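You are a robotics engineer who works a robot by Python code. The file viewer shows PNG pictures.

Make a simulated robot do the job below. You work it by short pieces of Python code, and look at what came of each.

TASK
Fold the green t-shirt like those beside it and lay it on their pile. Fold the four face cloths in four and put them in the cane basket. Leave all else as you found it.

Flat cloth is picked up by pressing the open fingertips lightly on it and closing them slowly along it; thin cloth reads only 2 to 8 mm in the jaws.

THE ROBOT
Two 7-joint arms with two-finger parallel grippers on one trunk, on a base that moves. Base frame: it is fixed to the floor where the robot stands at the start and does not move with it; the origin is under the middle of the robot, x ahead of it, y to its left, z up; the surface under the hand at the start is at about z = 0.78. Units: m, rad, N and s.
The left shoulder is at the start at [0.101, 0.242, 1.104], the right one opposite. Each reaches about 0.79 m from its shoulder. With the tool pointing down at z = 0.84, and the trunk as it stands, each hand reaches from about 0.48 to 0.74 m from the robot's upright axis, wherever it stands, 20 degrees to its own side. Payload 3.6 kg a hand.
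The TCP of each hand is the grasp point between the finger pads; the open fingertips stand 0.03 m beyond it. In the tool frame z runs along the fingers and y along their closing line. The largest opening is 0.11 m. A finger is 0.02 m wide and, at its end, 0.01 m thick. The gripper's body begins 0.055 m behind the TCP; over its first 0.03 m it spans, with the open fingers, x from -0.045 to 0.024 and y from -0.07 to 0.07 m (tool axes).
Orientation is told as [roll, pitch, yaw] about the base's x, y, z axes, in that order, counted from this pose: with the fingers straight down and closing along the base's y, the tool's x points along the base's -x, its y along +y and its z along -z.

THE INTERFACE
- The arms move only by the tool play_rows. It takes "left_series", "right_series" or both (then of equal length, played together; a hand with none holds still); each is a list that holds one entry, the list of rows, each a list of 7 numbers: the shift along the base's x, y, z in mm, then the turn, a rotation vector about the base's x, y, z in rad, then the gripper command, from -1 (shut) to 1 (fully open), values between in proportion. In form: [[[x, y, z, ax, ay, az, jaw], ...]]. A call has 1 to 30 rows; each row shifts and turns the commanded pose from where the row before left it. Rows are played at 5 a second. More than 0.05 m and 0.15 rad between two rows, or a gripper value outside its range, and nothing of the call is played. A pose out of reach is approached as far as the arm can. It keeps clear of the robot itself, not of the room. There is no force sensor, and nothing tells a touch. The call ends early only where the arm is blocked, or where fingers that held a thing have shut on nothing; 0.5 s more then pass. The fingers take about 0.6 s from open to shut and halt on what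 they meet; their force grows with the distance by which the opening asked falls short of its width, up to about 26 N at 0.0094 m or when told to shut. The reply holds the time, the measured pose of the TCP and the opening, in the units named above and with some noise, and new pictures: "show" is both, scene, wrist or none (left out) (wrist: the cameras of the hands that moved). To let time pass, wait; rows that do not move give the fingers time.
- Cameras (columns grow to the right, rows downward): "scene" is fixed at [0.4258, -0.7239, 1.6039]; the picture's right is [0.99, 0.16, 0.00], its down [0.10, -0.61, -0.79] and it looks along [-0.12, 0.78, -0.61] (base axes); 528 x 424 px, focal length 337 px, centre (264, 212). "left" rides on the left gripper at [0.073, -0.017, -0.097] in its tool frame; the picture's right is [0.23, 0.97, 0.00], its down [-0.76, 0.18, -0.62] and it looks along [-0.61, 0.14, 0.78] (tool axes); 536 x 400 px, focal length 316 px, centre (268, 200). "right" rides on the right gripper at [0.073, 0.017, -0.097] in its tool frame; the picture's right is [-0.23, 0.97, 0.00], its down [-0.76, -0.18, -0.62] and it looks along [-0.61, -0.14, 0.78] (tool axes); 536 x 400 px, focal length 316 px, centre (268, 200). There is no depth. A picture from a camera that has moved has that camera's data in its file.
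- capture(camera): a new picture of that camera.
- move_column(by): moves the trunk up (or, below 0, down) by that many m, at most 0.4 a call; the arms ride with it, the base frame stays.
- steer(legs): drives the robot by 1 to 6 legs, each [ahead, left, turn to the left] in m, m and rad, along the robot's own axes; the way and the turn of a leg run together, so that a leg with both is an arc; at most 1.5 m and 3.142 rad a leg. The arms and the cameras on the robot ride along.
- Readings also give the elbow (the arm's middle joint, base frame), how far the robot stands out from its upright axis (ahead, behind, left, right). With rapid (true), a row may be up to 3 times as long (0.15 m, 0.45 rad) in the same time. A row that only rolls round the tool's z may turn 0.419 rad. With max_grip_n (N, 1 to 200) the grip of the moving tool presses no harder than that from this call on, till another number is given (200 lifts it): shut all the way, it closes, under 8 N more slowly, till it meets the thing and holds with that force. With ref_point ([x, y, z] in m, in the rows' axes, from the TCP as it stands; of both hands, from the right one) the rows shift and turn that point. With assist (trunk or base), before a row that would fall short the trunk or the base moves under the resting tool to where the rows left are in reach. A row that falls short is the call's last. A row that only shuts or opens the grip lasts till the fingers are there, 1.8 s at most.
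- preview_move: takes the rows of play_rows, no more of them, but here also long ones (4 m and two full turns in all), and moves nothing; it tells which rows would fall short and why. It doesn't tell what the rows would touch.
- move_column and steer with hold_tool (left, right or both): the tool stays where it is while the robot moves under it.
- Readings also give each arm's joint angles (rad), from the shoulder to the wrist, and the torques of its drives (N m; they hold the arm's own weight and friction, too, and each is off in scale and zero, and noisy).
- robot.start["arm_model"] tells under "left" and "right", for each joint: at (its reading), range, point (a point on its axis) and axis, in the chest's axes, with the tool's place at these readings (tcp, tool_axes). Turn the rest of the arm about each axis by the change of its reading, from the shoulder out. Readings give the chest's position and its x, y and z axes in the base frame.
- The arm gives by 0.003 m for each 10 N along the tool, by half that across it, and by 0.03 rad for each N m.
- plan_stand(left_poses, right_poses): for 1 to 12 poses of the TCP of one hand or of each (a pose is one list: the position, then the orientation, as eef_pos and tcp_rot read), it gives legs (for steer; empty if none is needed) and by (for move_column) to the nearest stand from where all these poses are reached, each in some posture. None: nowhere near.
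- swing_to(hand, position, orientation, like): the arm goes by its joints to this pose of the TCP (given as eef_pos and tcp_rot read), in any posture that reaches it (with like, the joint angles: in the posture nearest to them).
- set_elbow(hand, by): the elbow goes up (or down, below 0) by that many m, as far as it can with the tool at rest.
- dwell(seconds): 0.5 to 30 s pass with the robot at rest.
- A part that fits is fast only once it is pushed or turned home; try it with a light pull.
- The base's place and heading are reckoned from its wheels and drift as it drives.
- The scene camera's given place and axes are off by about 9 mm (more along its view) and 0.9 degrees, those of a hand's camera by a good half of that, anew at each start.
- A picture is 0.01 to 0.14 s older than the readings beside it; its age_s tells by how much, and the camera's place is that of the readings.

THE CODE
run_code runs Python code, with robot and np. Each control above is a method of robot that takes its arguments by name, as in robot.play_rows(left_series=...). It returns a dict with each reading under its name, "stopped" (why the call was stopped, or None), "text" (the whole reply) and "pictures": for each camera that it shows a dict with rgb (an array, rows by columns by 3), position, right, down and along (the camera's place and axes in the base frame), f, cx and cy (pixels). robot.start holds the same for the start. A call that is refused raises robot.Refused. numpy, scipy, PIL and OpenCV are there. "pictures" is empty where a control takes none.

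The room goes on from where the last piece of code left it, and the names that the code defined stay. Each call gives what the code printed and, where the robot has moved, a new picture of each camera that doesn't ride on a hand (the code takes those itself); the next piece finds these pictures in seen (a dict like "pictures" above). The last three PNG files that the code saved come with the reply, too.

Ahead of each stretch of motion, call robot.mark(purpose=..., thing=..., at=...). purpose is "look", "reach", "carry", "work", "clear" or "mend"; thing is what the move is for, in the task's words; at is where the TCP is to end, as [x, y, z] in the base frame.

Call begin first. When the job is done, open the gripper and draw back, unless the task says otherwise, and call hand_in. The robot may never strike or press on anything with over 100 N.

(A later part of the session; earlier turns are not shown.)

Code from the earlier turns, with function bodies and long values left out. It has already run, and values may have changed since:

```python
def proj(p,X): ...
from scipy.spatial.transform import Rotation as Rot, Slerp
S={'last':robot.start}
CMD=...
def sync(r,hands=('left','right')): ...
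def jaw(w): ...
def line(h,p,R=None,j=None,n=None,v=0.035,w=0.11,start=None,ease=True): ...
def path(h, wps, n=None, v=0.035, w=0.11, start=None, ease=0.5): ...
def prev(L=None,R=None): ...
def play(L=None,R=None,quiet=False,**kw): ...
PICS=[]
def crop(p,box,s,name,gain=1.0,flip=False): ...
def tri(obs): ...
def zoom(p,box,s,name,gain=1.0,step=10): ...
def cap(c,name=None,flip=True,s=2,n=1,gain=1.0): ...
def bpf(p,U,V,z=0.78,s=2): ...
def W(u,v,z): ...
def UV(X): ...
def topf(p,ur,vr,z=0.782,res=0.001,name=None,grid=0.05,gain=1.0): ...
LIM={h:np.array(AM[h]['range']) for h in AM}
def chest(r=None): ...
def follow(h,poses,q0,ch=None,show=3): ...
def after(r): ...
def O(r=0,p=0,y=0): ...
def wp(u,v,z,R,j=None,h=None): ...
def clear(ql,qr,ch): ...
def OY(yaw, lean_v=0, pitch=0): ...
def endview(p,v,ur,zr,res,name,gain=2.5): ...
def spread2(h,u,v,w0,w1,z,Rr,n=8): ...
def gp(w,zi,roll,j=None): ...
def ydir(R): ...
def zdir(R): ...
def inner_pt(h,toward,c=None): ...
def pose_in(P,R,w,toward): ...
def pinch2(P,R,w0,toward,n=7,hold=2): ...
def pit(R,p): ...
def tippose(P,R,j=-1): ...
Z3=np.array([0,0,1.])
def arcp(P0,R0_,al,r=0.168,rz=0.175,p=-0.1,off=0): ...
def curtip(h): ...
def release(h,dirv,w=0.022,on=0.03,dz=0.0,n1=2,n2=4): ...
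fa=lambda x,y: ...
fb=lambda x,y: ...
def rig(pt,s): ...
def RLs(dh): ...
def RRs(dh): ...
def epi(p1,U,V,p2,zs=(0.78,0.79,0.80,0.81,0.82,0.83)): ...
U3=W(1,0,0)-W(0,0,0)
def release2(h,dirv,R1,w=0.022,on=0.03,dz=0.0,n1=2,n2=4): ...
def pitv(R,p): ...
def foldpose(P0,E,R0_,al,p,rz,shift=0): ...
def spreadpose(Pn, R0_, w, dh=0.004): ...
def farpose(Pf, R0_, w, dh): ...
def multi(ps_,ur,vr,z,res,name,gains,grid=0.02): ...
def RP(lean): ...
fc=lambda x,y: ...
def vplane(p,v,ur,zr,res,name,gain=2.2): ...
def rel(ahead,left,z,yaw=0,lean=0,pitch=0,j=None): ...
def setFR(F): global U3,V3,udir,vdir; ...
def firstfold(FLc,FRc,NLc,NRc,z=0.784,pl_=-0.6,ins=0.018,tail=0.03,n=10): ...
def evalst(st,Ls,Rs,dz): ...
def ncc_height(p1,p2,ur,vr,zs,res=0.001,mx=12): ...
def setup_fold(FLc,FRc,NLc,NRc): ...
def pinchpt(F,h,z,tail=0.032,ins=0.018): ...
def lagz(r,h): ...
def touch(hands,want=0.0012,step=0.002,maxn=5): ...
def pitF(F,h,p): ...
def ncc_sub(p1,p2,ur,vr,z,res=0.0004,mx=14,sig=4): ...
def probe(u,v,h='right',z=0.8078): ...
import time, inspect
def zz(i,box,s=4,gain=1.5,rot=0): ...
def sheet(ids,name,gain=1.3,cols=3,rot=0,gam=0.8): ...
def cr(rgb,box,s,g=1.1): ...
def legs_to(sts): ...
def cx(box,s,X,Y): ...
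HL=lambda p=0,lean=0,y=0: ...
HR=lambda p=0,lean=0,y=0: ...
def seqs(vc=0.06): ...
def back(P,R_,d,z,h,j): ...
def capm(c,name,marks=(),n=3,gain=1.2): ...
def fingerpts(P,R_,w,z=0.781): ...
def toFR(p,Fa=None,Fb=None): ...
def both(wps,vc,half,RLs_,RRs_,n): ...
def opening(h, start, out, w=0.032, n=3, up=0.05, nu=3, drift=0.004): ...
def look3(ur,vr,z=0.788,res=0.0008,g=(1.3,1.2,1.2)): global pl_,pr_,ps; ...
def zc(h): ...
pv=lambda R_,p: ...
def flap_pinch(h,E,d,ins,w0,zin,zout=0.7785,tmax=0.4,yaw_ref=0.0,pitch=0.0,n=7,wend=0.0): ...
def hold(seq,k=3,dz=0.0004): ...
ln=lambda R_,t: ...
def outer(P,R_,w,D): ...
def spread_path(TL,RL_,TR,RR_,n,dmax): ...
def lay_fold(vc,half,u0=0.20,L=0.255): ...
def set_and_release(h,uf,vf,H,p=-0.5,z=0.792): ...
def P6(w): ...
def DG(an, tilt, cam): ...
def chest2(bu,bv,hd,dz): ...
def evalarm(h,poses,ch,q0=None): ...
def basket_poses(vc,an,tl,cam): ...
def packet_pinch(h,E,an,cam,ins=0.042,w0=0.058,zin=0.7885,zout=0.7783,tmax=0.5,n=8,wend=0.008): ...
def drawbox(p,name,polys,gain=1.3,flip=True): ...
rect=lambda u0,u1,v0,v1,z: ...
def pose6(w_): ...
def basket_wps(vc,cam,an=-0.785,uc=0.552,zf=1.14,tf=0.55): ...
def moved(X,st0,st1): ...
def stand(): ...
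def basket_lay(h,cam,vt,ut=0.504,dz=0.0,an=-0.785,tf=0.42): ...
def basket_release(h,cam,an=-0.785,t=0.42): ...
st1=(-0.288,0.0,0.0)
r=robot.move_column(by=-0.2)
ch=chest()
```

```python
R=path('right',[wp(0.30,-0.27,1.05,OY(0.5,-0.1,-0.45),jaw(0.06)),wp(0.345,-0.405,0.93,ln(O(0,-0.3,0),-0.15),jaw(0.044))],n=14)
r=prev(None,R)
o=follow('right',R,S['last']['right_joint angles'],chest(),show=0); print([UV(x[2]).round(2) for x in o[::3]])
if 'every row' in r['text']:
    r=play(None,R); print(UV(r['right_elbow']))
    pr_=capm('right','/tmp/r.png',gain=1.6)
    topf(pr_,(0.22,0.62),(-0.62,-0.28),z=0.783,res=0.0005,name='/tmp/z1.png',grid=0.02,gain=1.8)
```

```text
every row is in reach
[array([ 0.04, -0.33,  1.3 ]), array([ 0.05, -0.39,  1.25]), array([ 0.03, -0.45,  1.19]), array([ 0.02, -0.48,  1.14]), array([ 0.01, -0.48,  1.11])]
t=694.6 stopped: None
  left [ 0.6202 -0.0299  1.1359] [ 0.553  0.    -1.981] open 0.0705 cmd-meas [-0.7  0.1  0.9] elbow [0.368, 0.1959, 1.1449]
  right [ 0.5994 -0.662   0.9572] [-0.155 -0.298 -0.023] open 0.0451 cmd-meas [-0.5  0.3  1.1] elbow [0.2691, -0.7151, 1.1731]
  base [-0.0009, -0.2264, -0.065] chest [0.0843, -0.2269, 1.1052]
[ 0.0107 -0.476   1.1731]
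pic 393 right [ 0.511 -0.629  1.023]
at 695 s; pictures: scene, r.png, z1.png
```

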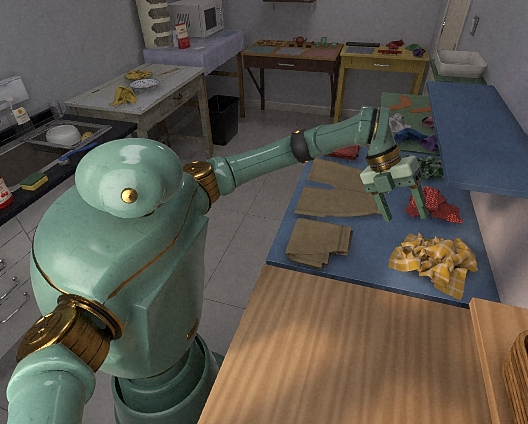

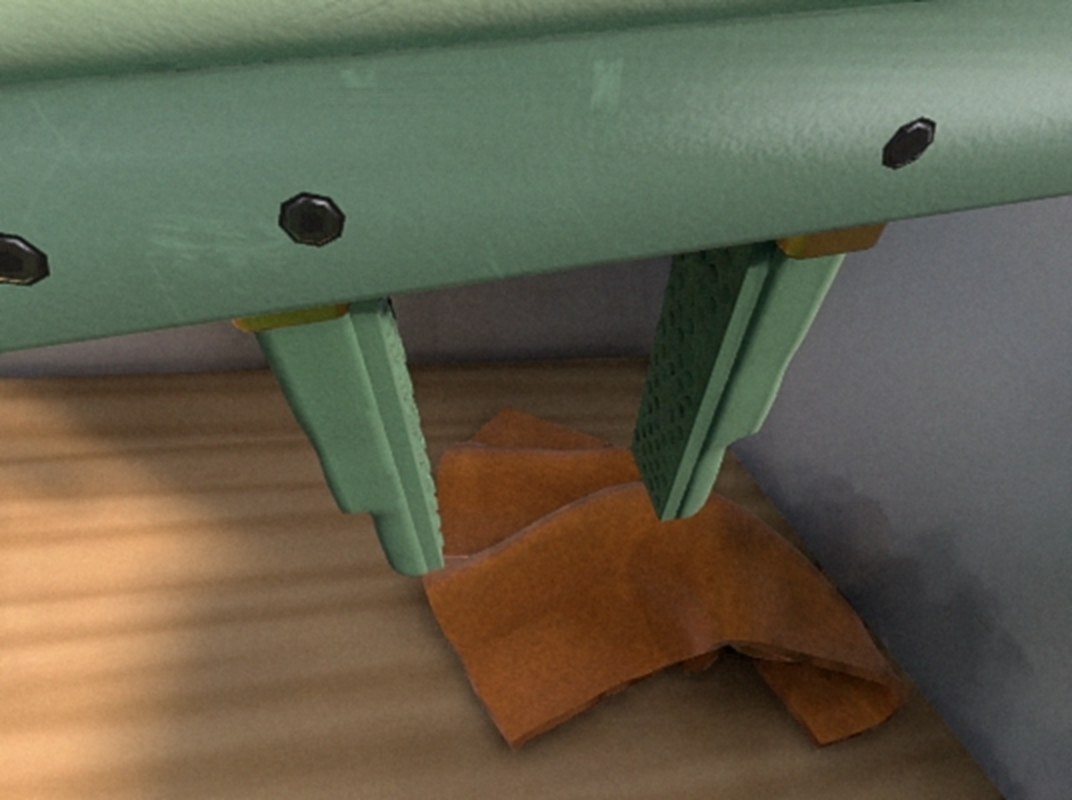

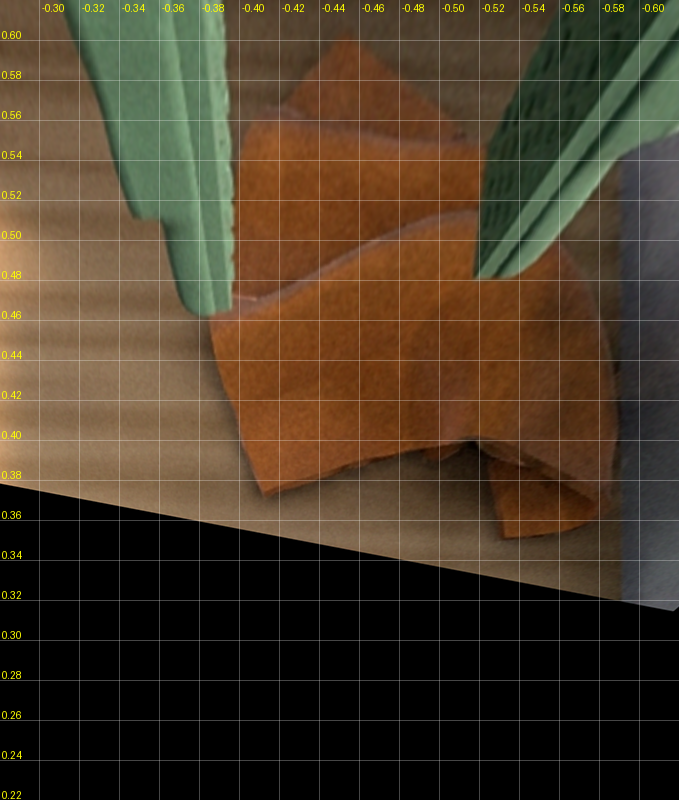

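```python
import linecache
sync(S['last'])
C_=UV(bpf(pr_,514,747,0.784)); E2=UV(bpf(pr_,462,650,0.784)); print(C_.round(4),E2.round(4))
e=(E2-C_)[:2]; e/=np.linalg.norm(e); d=np.array([e[1],-e[0]]); print(e,d)
E=C_[:2]+e*0.0145
FP,Rp0=flap_pinch('right',E,d,0.026,0.044,0.7808,zout=0.7783,tmax=0.3,yaw_ref=0.3,pitch=-0.12)
p0,Rr0,j0=FP[0]; T0=UV(p0+0.03*zdir(Rr0)); print(T0)
R=path('right',[wp(T0[0]-0.012,T0[1],0.85,pv(Rr0,-0.12),j0),(p0+Z3*0.015,Rr0,j0),FP[0]],n=9)
r=prev(None,R+FP[1:])
for p,R_,j in R[::2]+FP[-1:]:
    print('cam',UV(p+R_.apply(np.diag([-1,1,-1])@np.array([0.073,0.017,-0.097]))).round(3),'wrist',UV(p-0.21*zdir(R_)).round(3))
o=follow('right',R+FP,S['last']['right_joint angles'],chest(),show=0); print([UV(x[2]).round(2) for x in o[::4]])
```

```text
[ 0.3716 -0.4125  0.784 ] [ 0.4166 -0.3985  0.784 ]
[0.9547 0.2976] [ 0.2976 -0.9547]
[ 0.3866 -0.412   0.783 ]
every row is in reach
cam [ 0.242 -0.38   1.017] wrist [ 0.279 -0.377  1.147]
cam [ 0.254 -0.397  0.991] wrist [ 0.294 -0.392  1.12 ]
cam [ 0.27  -0.415  0.956] wrist [ 0.314 -0.407  1.084]
cam [ 0.292 -0.416  0.925] wrist [ 0.347 -0.408  1.048]
cam [ 0.296 -0.416  0.899] wrist [ 0.355 -0.408  1.021]
cam [ 0.294 -0.41   0.891] wrist [ 0.345 -0.374  1.012]
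[array([ 0.01, -0.48,  1.15]), array([ 0.04, -0.46,  1.09]), array([ 0.07, -0.41,  1.04]), array([ 0.07, -0.41,  1.03]), array([ 0.06, -0.42,  1.02])]
at 695 s; pictures: scene
```

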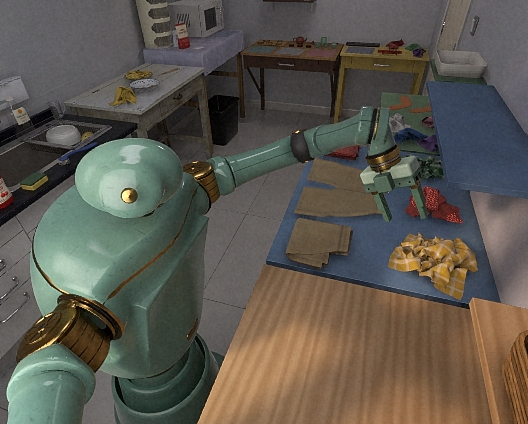

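```python
FP,Rp0=flap_pinch('right',E,d,0.026,0.044,0.7808,zout=0.7783,tmax=0.3,yaw_ref=0.3,pitch=-0.08)
p0,Rr0,j0=FP[0]; T0=UV(p0+0.03*zdir(Rr0))
R=path('right',[wp(T0[0]-0.012,T0[1],0.85,pv(Rr0,-0.16),j0),(p0+Z3*0.015,Rr0,j0),FP[0]],n=9)
r=prev(None,R+FP[1:])
if 'every row' in r['text']:
    r=play(None,R); pr_=capm('right','/tmp/r.png',gain=1.6)
```

```text
every row is in reach
t=696.8 stopped: None
  left [ 0.6199 -0.0299  1.1359] [ 0.553  0.    -1.981] open 0.0705 cmd-meas [0.3 0.  0. ] elbow [0.368, 0.1959, 1.1449]
  right [ 0.6455 -0.6752  0.813 ] [-0.058 -0.077  0.245] open 0.0451 cmd-meas [ 0.3 -0.  -0.5] elbow [0.3491, -0.6418, 1.0752]
  base [-0.0009, -0.2264, -0.065] chest [0.084, -0.2268, 1.1052]
pic 394 right [ 0.569 -0.671  0.899]
at 697 s; pictures: scene, r.png
```

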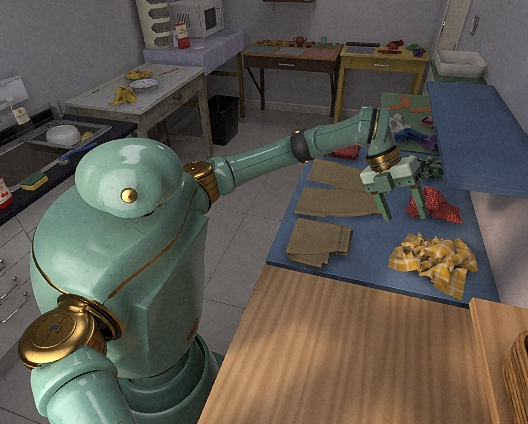

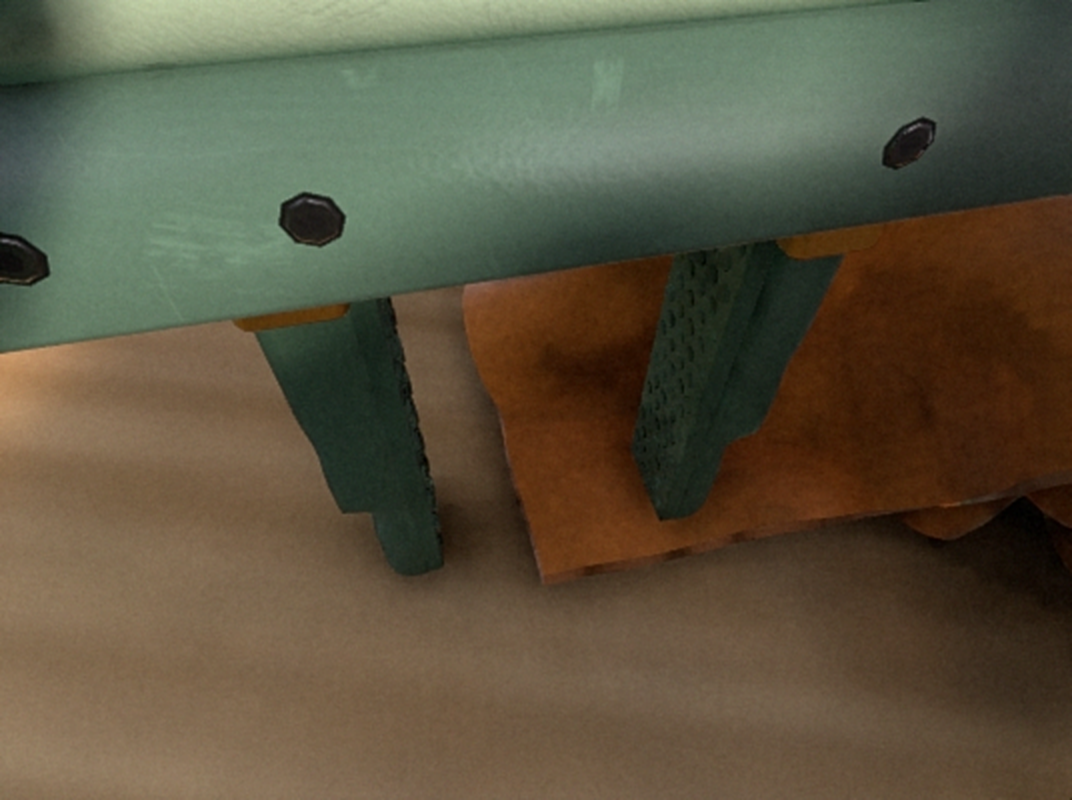

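```python
FP,Rp0=flap_pinch('right',E,d,0.026,0.044,0.7795,zout=0.7773,tmax=0.3,yaw_ref=0.3,pitch=-0.08,n=9)
r=play(None,hold(FP,3,0.0003),max_grip_n=200); pr_=capm('right','/tmp/r.png',gain=1.6)
```

```text
t=699.5 stopped: None
  left [ 0.62   -0.0297  1.1358] [ 0.553  0.    -1.981] open 0.0705 cmd-meas [ 0.2 -0.2  0.1] elbow [0.3669, 0.1961, 1.1461]
  right [ 0.6485 -0.6889  0.8131] [-0.3   -0.07   0.262] open 0.0055 cmd-meas [ 0.7 -0.8 -1. ] elbow [0.3482, -0.6441, 1.09]
  base [-0.0009, -0.2264, -0.065] chest [0.0836, -0.2269, 1.1062]
pic 395 right [ 0.568 -0.666  0.892]
at 700 s; pictures: scene, r.png
```

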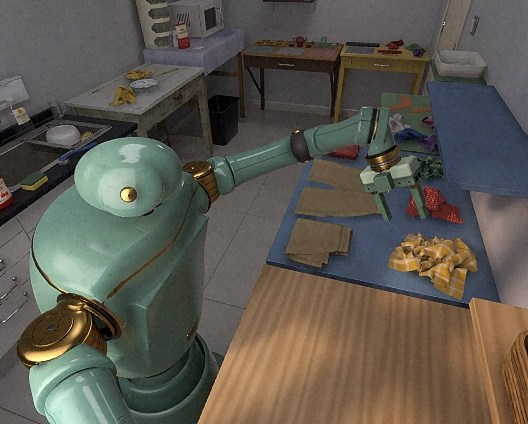

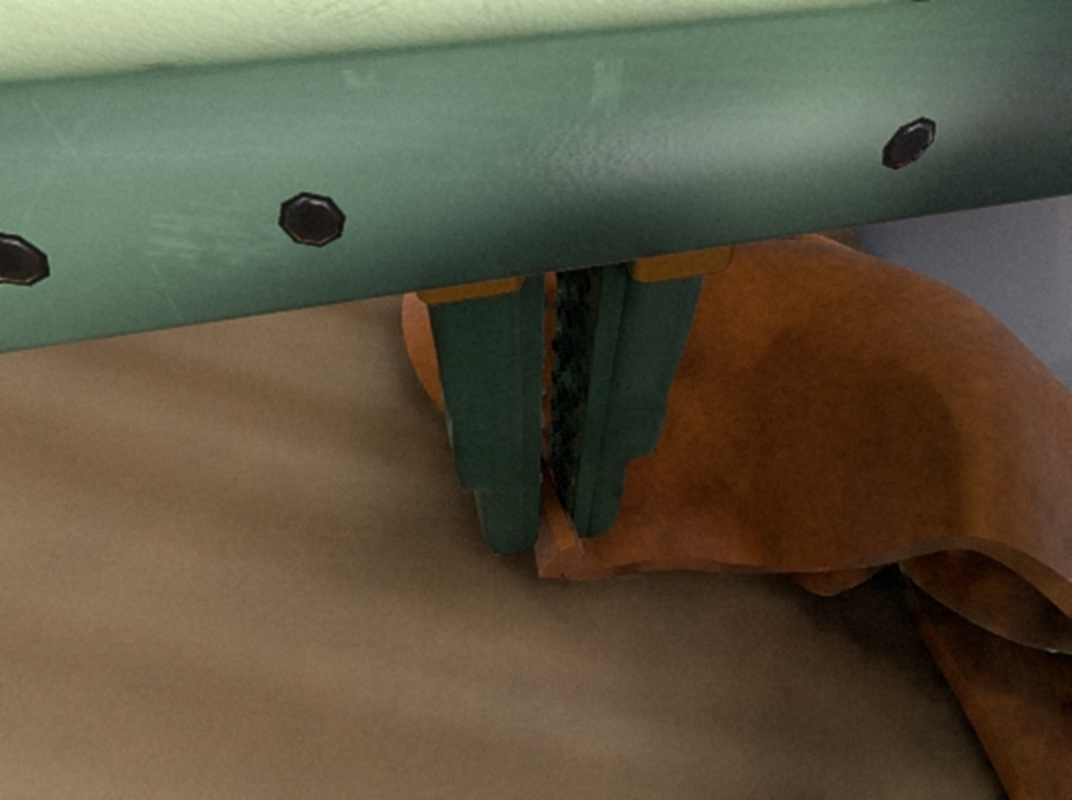

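```python
sync(S['last'])
Rr=path('right',[wp(0.385,-0.405,0.83,ln(OY(0.3,0,-0.25),-0.25),-1),wp(0.37,-0.32,0.91,ln(OY(0.4,0,-0.42),-0.15),-1),wp(0.35,-0.20,1.02,OY(0.6,0,-0.45),-1),wp(0.30,-0.13,1.13,OY(0.75,0,-0.35),-1),wp(0.26,-0.11,1.19,OY(0.8,0,-0.25),-1)],n=22,ease=0.4)
RLv=OY(-np.pi/2,-0.95,-0.15)
Ll=path('left',[wp(0.25,0.15,0.98,RLv,jaw(0.07))],n=22,ease=0.3)
r=prev(Ll,Rr)
ch=chest(); a_=follow('left',Ll,S['last']['left_joint angles'],ch,show=0); b_=follow('right',Rr,S['last']['right_joint angles'],ch,show=0)
print(np.round([clear(x[0],y[0],ch)[0] for x,y in zip(a_,b_)],2), np.round([UV(y[2]) for y in b_][::3],2))
def front(poses):
    # farthest u of the hand's body/wrist at shelf height
    out=[]
    for p,R_,j in poses:
        pts=[p+R_.apply(np.diag([-1,1,-1])@np.array([x,y,z])) for x in (-0.045,0.024) for y in (-0.07,0.07) for z in (-0.055,-0.11)]
        pts+=[p-s*zdir(R_)+U3*0.055 for s in (0.13,0.17,0.21,0.25)]
        q=np.array([UV(x) for x in pts]); m=q[:,2]>1.09
        out.append(q[m,0].max() if m.any() else 0)
    return np.round(out,3)
print(front(Rr))
```

```text
every row is in reach
[0.37 0.37 0.37 0.37 0.37 0.37 0.37 0.37 0.37 0.35 0.32 0.3  0.29 0.28 0.27 0.27 0.27 0.28 0.28 0.28 0.29 0.29] [[ 0.08 -0.41  1.09]
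 [ 0.05 -0.45  1.09]
 [ 0.04 -0.46  1.1 ]
 [ 0.06 -0.44  1.11]
 [ 0.07 -0.41  1.14]
 [ 0.08 -0.38  1.19]
 [ 0.07 -0.35  1.24]
 [ 0.06 -0.33  1.28]]
[0.    0.    0.37  0.357 0.344 0.345 0.333 0.341 0.371 0.368 0.365 0.386 0.382 0.378 0.372 0.364 0.356 0.348 0.341 0.333 0.325 0.318]
at 700 s; pictures: scene
```

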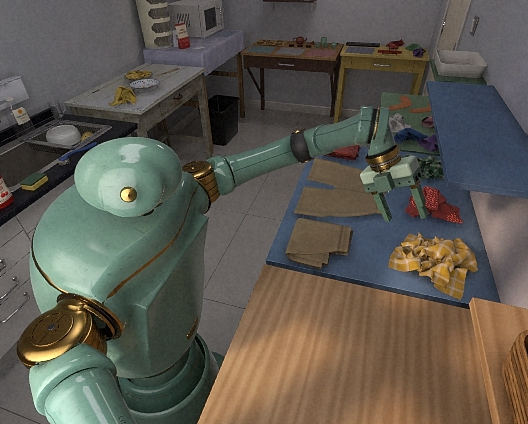

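```python
robot.mark(purpose='work',thing='orange face cloth',at=[float(x) for x in Rr[-1][0]])
r=play(Ll,Rr,max_grip_n=12)
time.sleep(1.5)
pl_=capm('left','/tmp/l.png',gain=1.4,n=3); pr_=capm('right','/tmp/r.png',gain=1.2); ps=toFR(capm('scene','/tmp/s.png'))
```

```text
t=704.4 stopped: None
  left [ 0.5489 -0.0826  0.9971] [ 0.258 -0.932 -1.85 ] open 0.0705 cmd-meas [-0.2  0.7  0.2] elbow [0.3203, 0.2389, 1.024]
  right [ 0.5358 -0.3668  1.2186] [-0.18  -0.18   0.743] open 0.0045 cmd-meas [-0.9  0.8  0.5] elbow [0.3, -0.565, 1.3121]
  base [-0.0009, -0.2264, -0.065] chest [0.0841, -0.2267, 1.1055]
pic 396 left [0.543 0.04  0.996]
pic 397 right [ 0.454 -0.397  1.293]
pic 398 scene [ 0.426 -0.719  1.598]
at 708 s; pictures: scene, l.png, r.png, s.png
```

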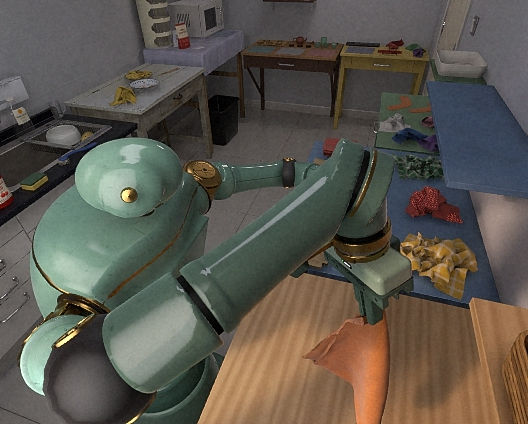

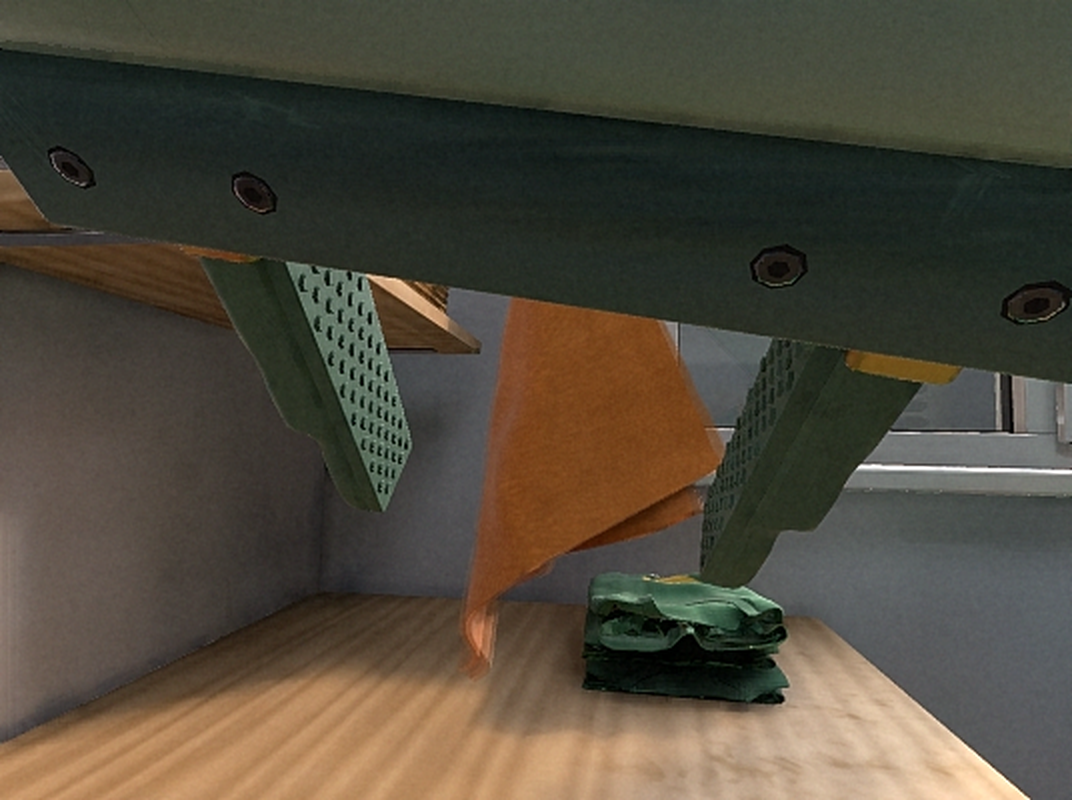

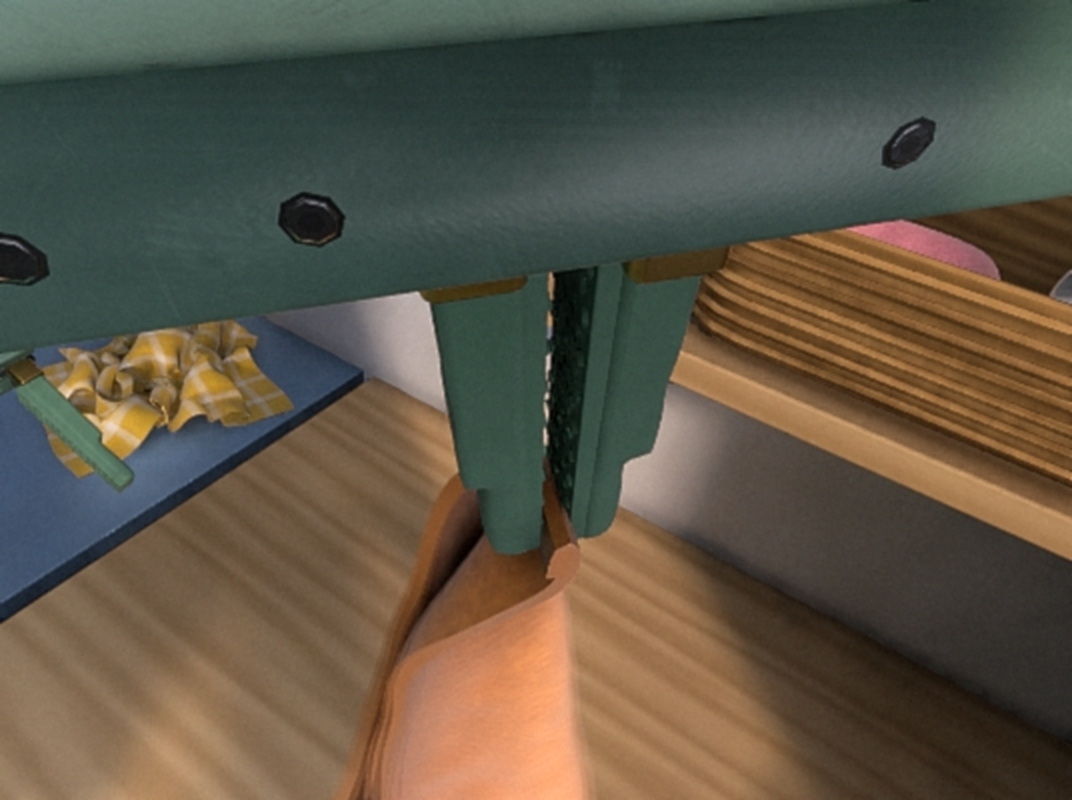

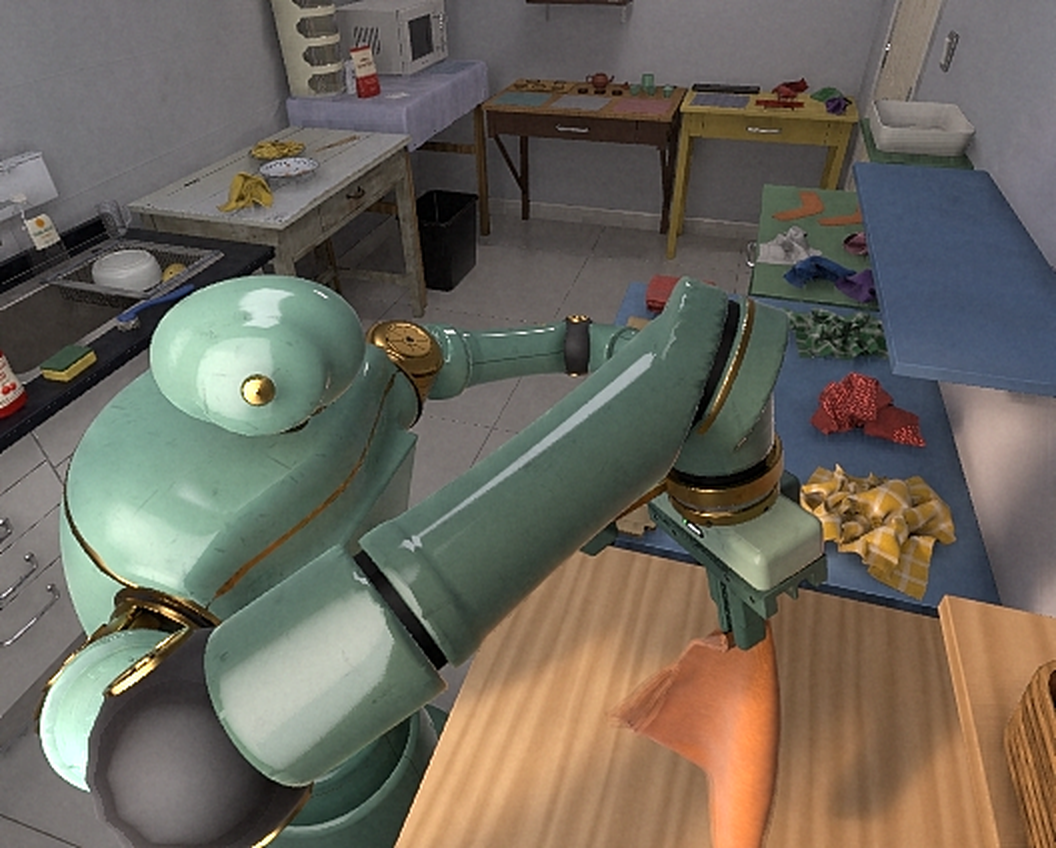

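```python
time.sleep(2.5)
pl_=cap('left',n=1); ps=toFR(cap('scene',n=1)); pr_=cap('right',n=1)
crop(pl_,(150,40,330,260),5,'/tmp/z1.png',gain=1.8,flip=True)
zoom(ps,(290,305,400,424),8,'/tmp/z2.png',1.1)
```

```text
pic 399 left [0.543 0.04  0.996]
pic 400 scene [ 0.426 -0.719  1.598]
pic 401 right [ 0.454 -0.397  1.293]
at 711 s; pictures: z1.png, z2.png
```

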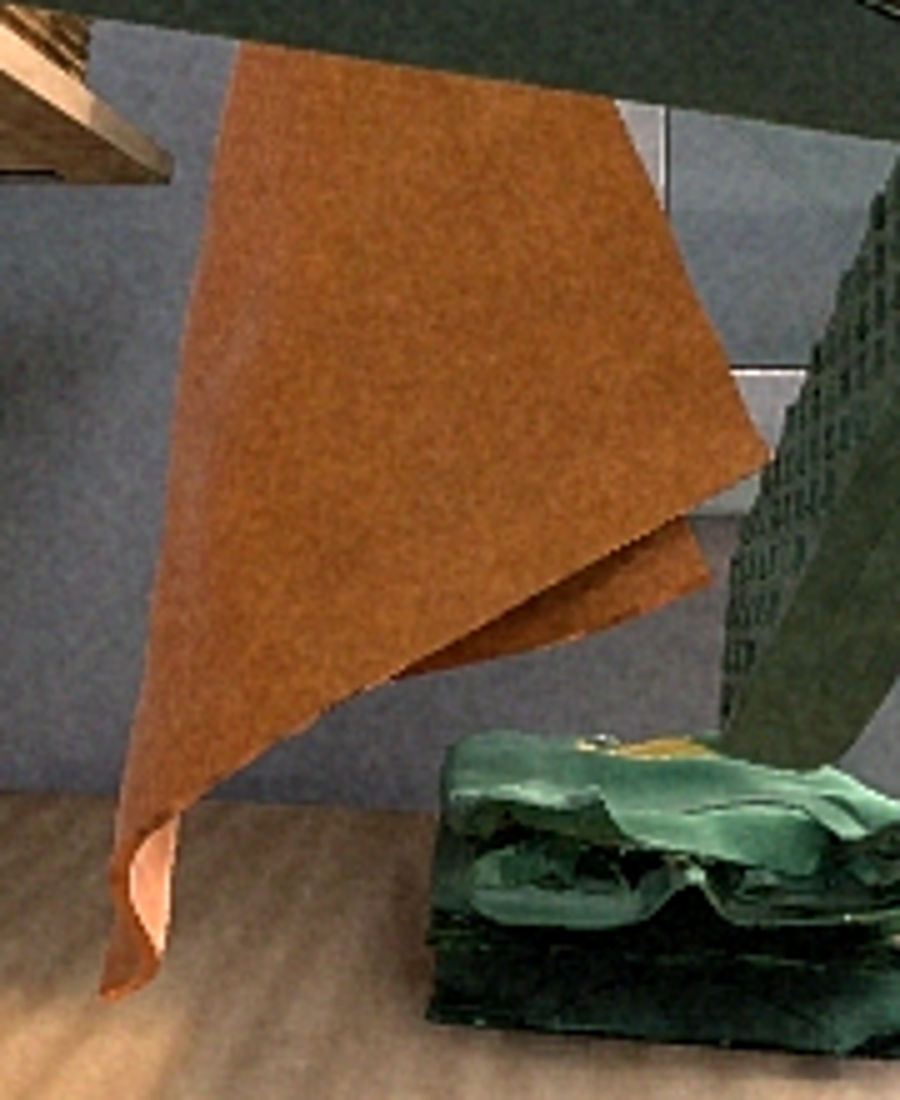

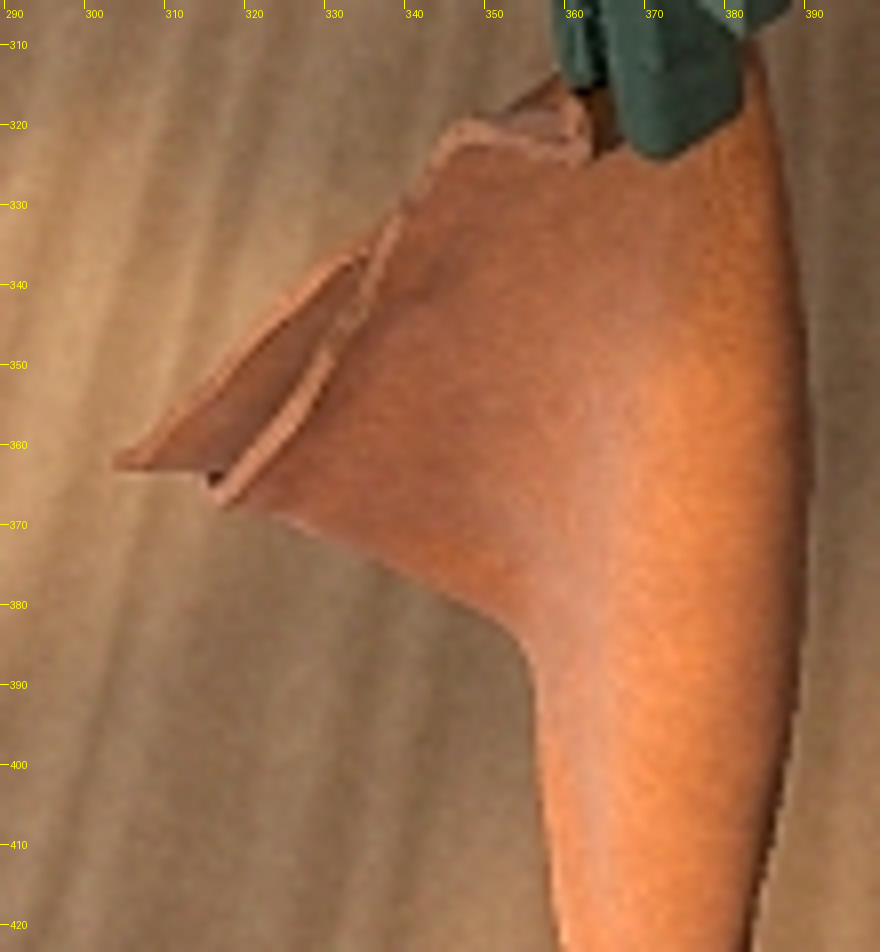

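```python
box=(150,40,330,260); G=curtip('right')
for nm,a,b in [('F1',(772,458),(303.5,363)),('F2',(710,580),(317,368))]:
    X,e=tri([(pl_,*cx(box,5,*a)),(ps,*b)]); print(nm,UV(X).round(4),e,np.linalg.norm(X-G).round(3),(UV(X)-UV(G)).round(3))
X,e=tri([(pl_,*cx(box,5,710,580)),(ps,303.5,363)]); print('alt',UV(X).round(4),e,np.linalg.norm(X-G).round(3))
X,e=tri([(pl_,*cx(box,5,772,458)),(ps,317,368)]); print('alt',UV(X).round(4),e,np.linalg.norm(X-G).round(3))
```

```text
F1 [ 0.172  -0.0994  0.9855] [array([ 0.9, -0.1]), array([-0.5, -0.2])] 0.223 [-0.088  0.011 -0.204]
F2 [ 0.1928 -0.0859  0.9568] [array([ 5.3, -0. ]), array([-3. , -1.3])] 0.244 [-0.067  0.024 -0.233]
alt [ 0.1792 -0.0863  0.9577] [array([-6.6,  0.3]), array([3.6, 1.7])] 0.247
alt [ 0.1851 -0.0985  0.9846] [array([11.9, -0.4]), array([-7. , -3.5])] 0.219
at 711 s; pictures: none, as the robot has not moved
```

```python
sync(S['last'])
F1=W(0.172,-0.0994,0.9855); G=curtip('right'); ang=-1.2; Rz=Rot.from_euler('z',ang); G1=W(0.27,-0.12,1.19)
Fp=G1+Rz.apply(F1-G); print(UV(Fp))
RLg=O(0,-1.3,-1.33); zd=zdir(RLg); upv=-RLg.apply([-1,0,0]); Gp=Fp+zd*0.02+upv*0.017
Rr=path('right',[tippose(G1,Rz*CMD['right']['R'])],n=17,ease=1.0)
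Ll=path('left',[tippose(Gp-zd*0.075,RLg,jaw(0.04))],n=17,ease=1.0)
r=prev(Ll+line('left',tippose(Gp,RLg)[0],RLg,n=3,start=Ll[-1]),Rr)
ch=chest(); a_=follow('left',Ll,S['last']['left_joint angles'],ch,show=8); b_=follow('right',Rr,S['last']['right_joint angles'],ch,show=8)
print(np.round([clear(x[0],y[0],ch) for x,y in zip(a_,b_)][::4],2))
if 'every row' in r['text']:
    robot.mark(purpose='reach',thing='orange face cloth',at=[float(x) for x in tippose(Gp,RLg)[0]])
    r=play(Ll,Rr); time.sleep(2)
    pl_=capm('left','/tmp/l.png',[Fp,Gp],gain=1.6,n=1); ps=toFR(cap('scene',n=1)); pr_=capm('right','/tmp/r.png',[Fp],gain=1.1,n=1)
    zoom(ps,(290,260,420,424),6,'/tmp/z2.png',1.1); print(proj(ps,Fp)[0])
```

```text
[ 0.2482 -0.033   0.9859]
right hand would fall short: row 11, 13, 14 (row 11: joint 5 at its end (1 is at the shoulder); short by 0.001 m and 0.105 rad; another posture of the arm reaches the last pose; with assist the robot looks for a place from which the rows are in reach)
0 [ 0.55 -0.08  1.  ] err 0.000 marg 0.46 j5 [ 1.3   0.92 -0.86  1.75  2.4  -1.43 -0.57] [0.32 0.24 1.02]
8 [ 0.53 -0.15  1.01] err 0.000 marg 0.62 j4 [ 1.13  0.76 -0.69  1.89  2.15 -1.24 -0.34] [0.33 0.2  0.97]
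16 [ 0.52 -0.21  1.03] err 0.000 marg 0.53 j4 [ 1.08  0.65 -0.71  1.99  1.88 -1.   -0.15] [0.34 0.17 0.95]
0 [ 0.54 -0.37  1.22] err 0.000 marg 0.14 j5 [ 2.49  0.37 -1.63  1.31  2.72 -2.21  0.98] [ 0.32 -0.57  1.29]
8 [ 0.54 -0.37  1.22] err 0.000 marg 0.03 j5 [ 2.52  0.26 -1.72  1.18  2.84 -2.39  1.65] [ 0.32 -0.53  1.3 ]
16 [ 0.55 -0.37  1.22] err 0.061 marg 0.00 j5 [ 2.57  0.13 -1.9   0.98  2.86 -2.51  2.15] [ 0.32 -0.5   1.31]
[[0.29 0.25]
 [0.27 0.25]
 [0.23 0.24]
 [0.21 0.21]
 [0.21 0.21]]
at 712 s; pictures: scene
```

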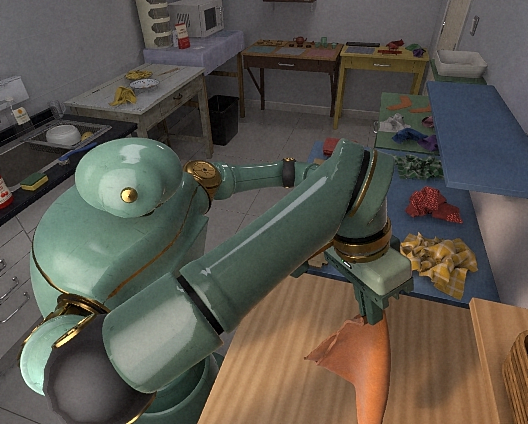

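```python
Rr=path('right',[tippose(G1,OY(-0.4,0,-0.3))],n=17,ease=1.0)
Ll=path('left',[tippose(Gp-zd*0.08,RLg,jaw(0.04))],n=17,ease=1.0)
r=prev(Ll,Rr)
if 'every row' in r['text']:
    robot.mark(purpose='reach',thing='orange face cloth',at=[float(x) for x in tippose(Gp,RLg)[0]])
    r=play(Ll,Rr); time.sleep(2)
    pl_=capm('left','/tmp/l.png',[Fp,Gp],gain=1.6,n=1); ps=toFR(cap('scene',n=1)); pr_=capm('right','/tmp/r.png',[Fp],gain=1.1,n=1)
    zoom(ps,(290,260,420,424),6,'/tmp/z2.png',1.1); print(proj(ps,Fp)[0])
```

```text
every row is in reach
t=715.9 stopped: None
  left [ 0.521  -0.2073  1.0259] [ 0.    -1.3   -1.398] open 0.0415 cmd-meas [ 0.4 -0.6  0.5] elbow [0.3389, 0.2041, 0.989]
  right [ 0.543  -0.3767  1.2184] [ 0.113 -0.274 -0.477] open 0.0044 cmd-meas [-0.2  0.1  0.3] elbow [0.2941, -0.57, 1.315]
  base [-0.0009, -0.2264, -0.065] chest [0.084, -0.2269, 1.1058]
pic 402 left [ 0.488 -0.097  0.985]
pic 403 scene [ 0.426 -0.719  1.598]
pic 404 right [ 0.467 -0.33   1.291]
[348.1897 341.9477]
at 716 s; pictures: scene, l.png, r.png, z2.png
```

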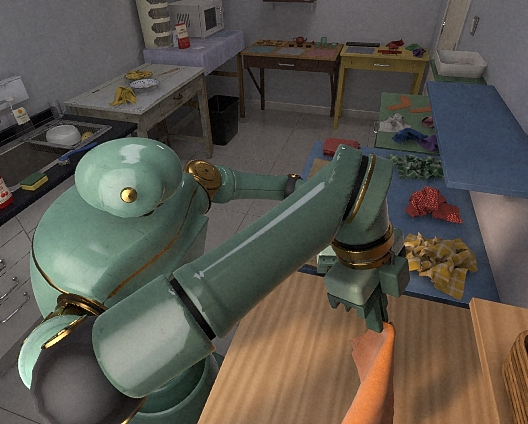

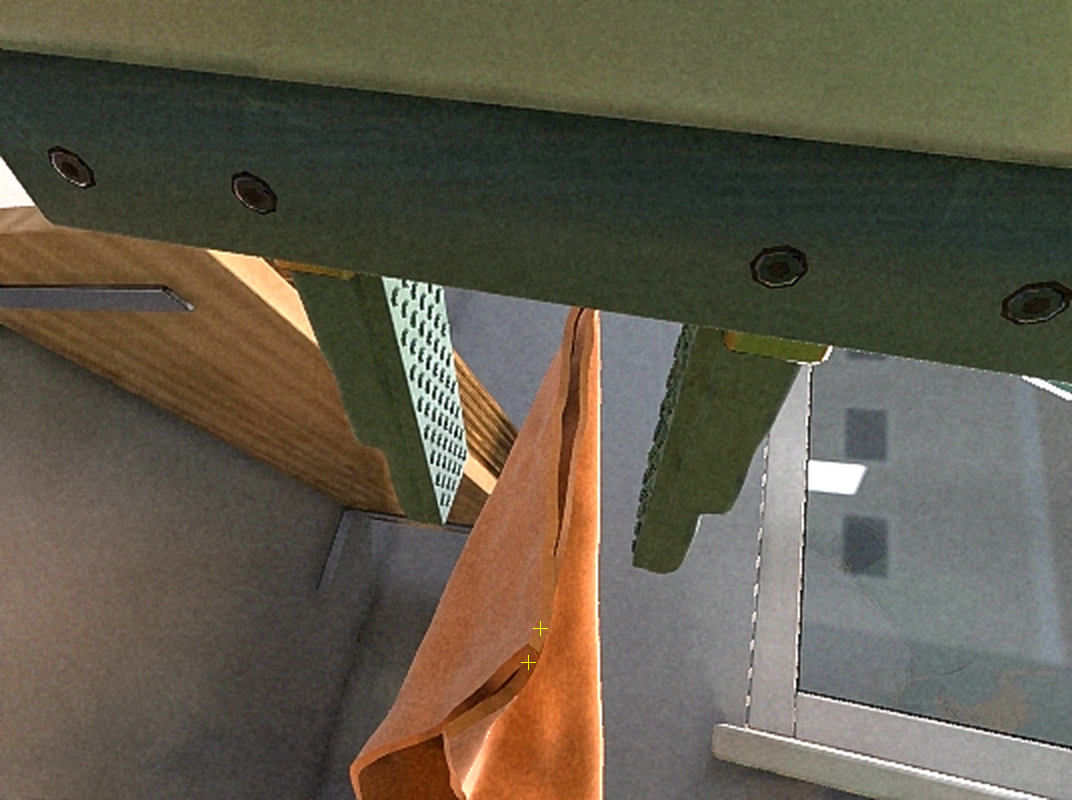

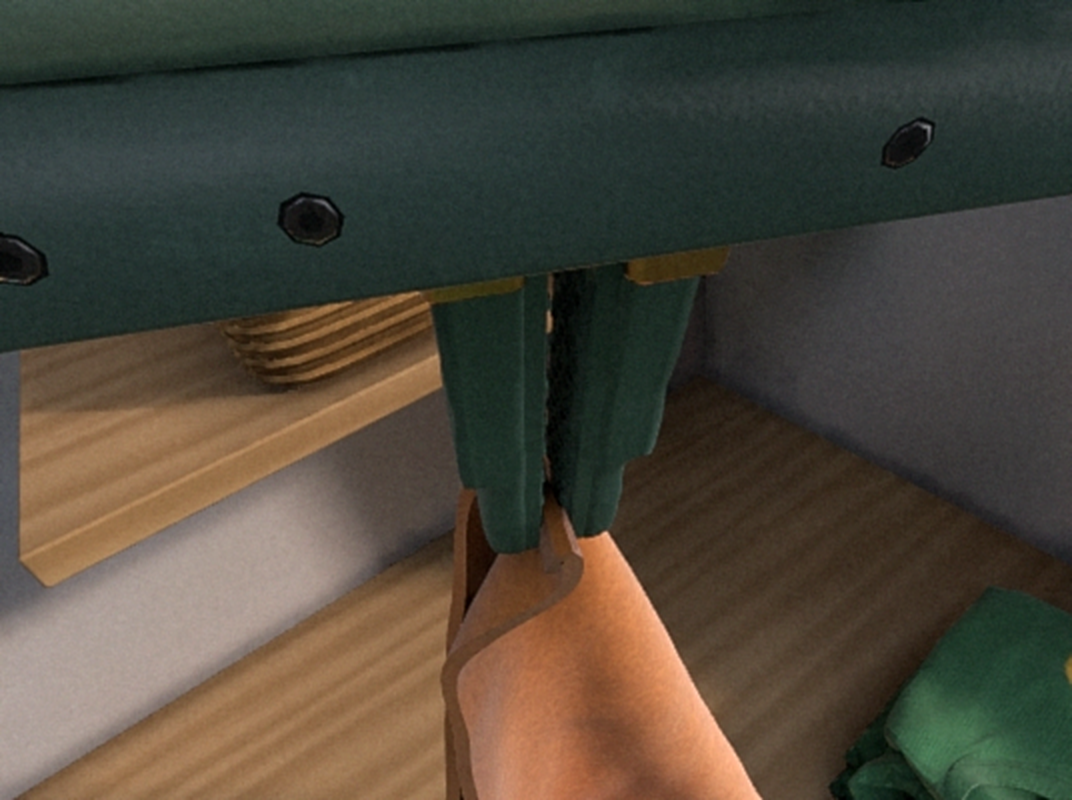

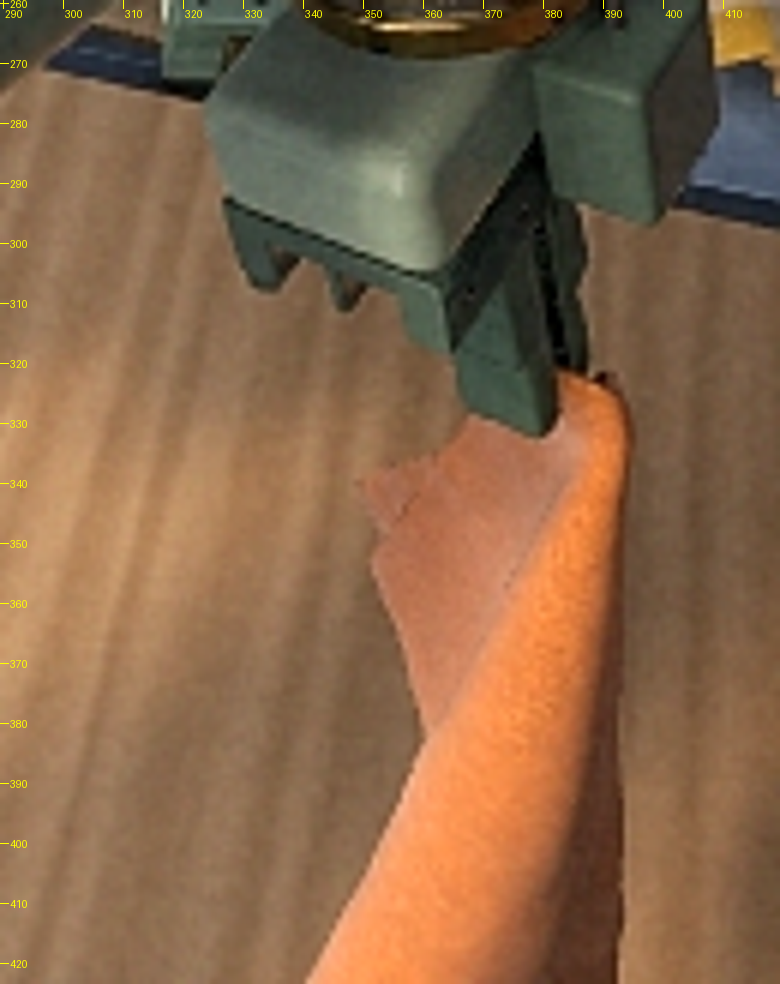

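```python
time.sleep(2)
pl_=cap('left',n=1); ps=toFR(cap('scene',n=1)); pl2=cap('left',n=1)
box=(225,0,375,200); crop(pl_,box,6,'/tmp/z1.png',1.4,True); zoom(ps,(335,320,385,390),14,'/tmp/z2.png',1.2,step=5); crop(pl2,box,6,'/tmp/z3.png',1.4,True)
```

```text
pic 405 left [ 0.488 -0.097  0.985]
pic 406 scene [ 0.426 -0.719  1.598]
pic 407 left [ 0.488 -0.097  0.985]
at 716 s; pictures: z1.png, z2.png, z3.png
```

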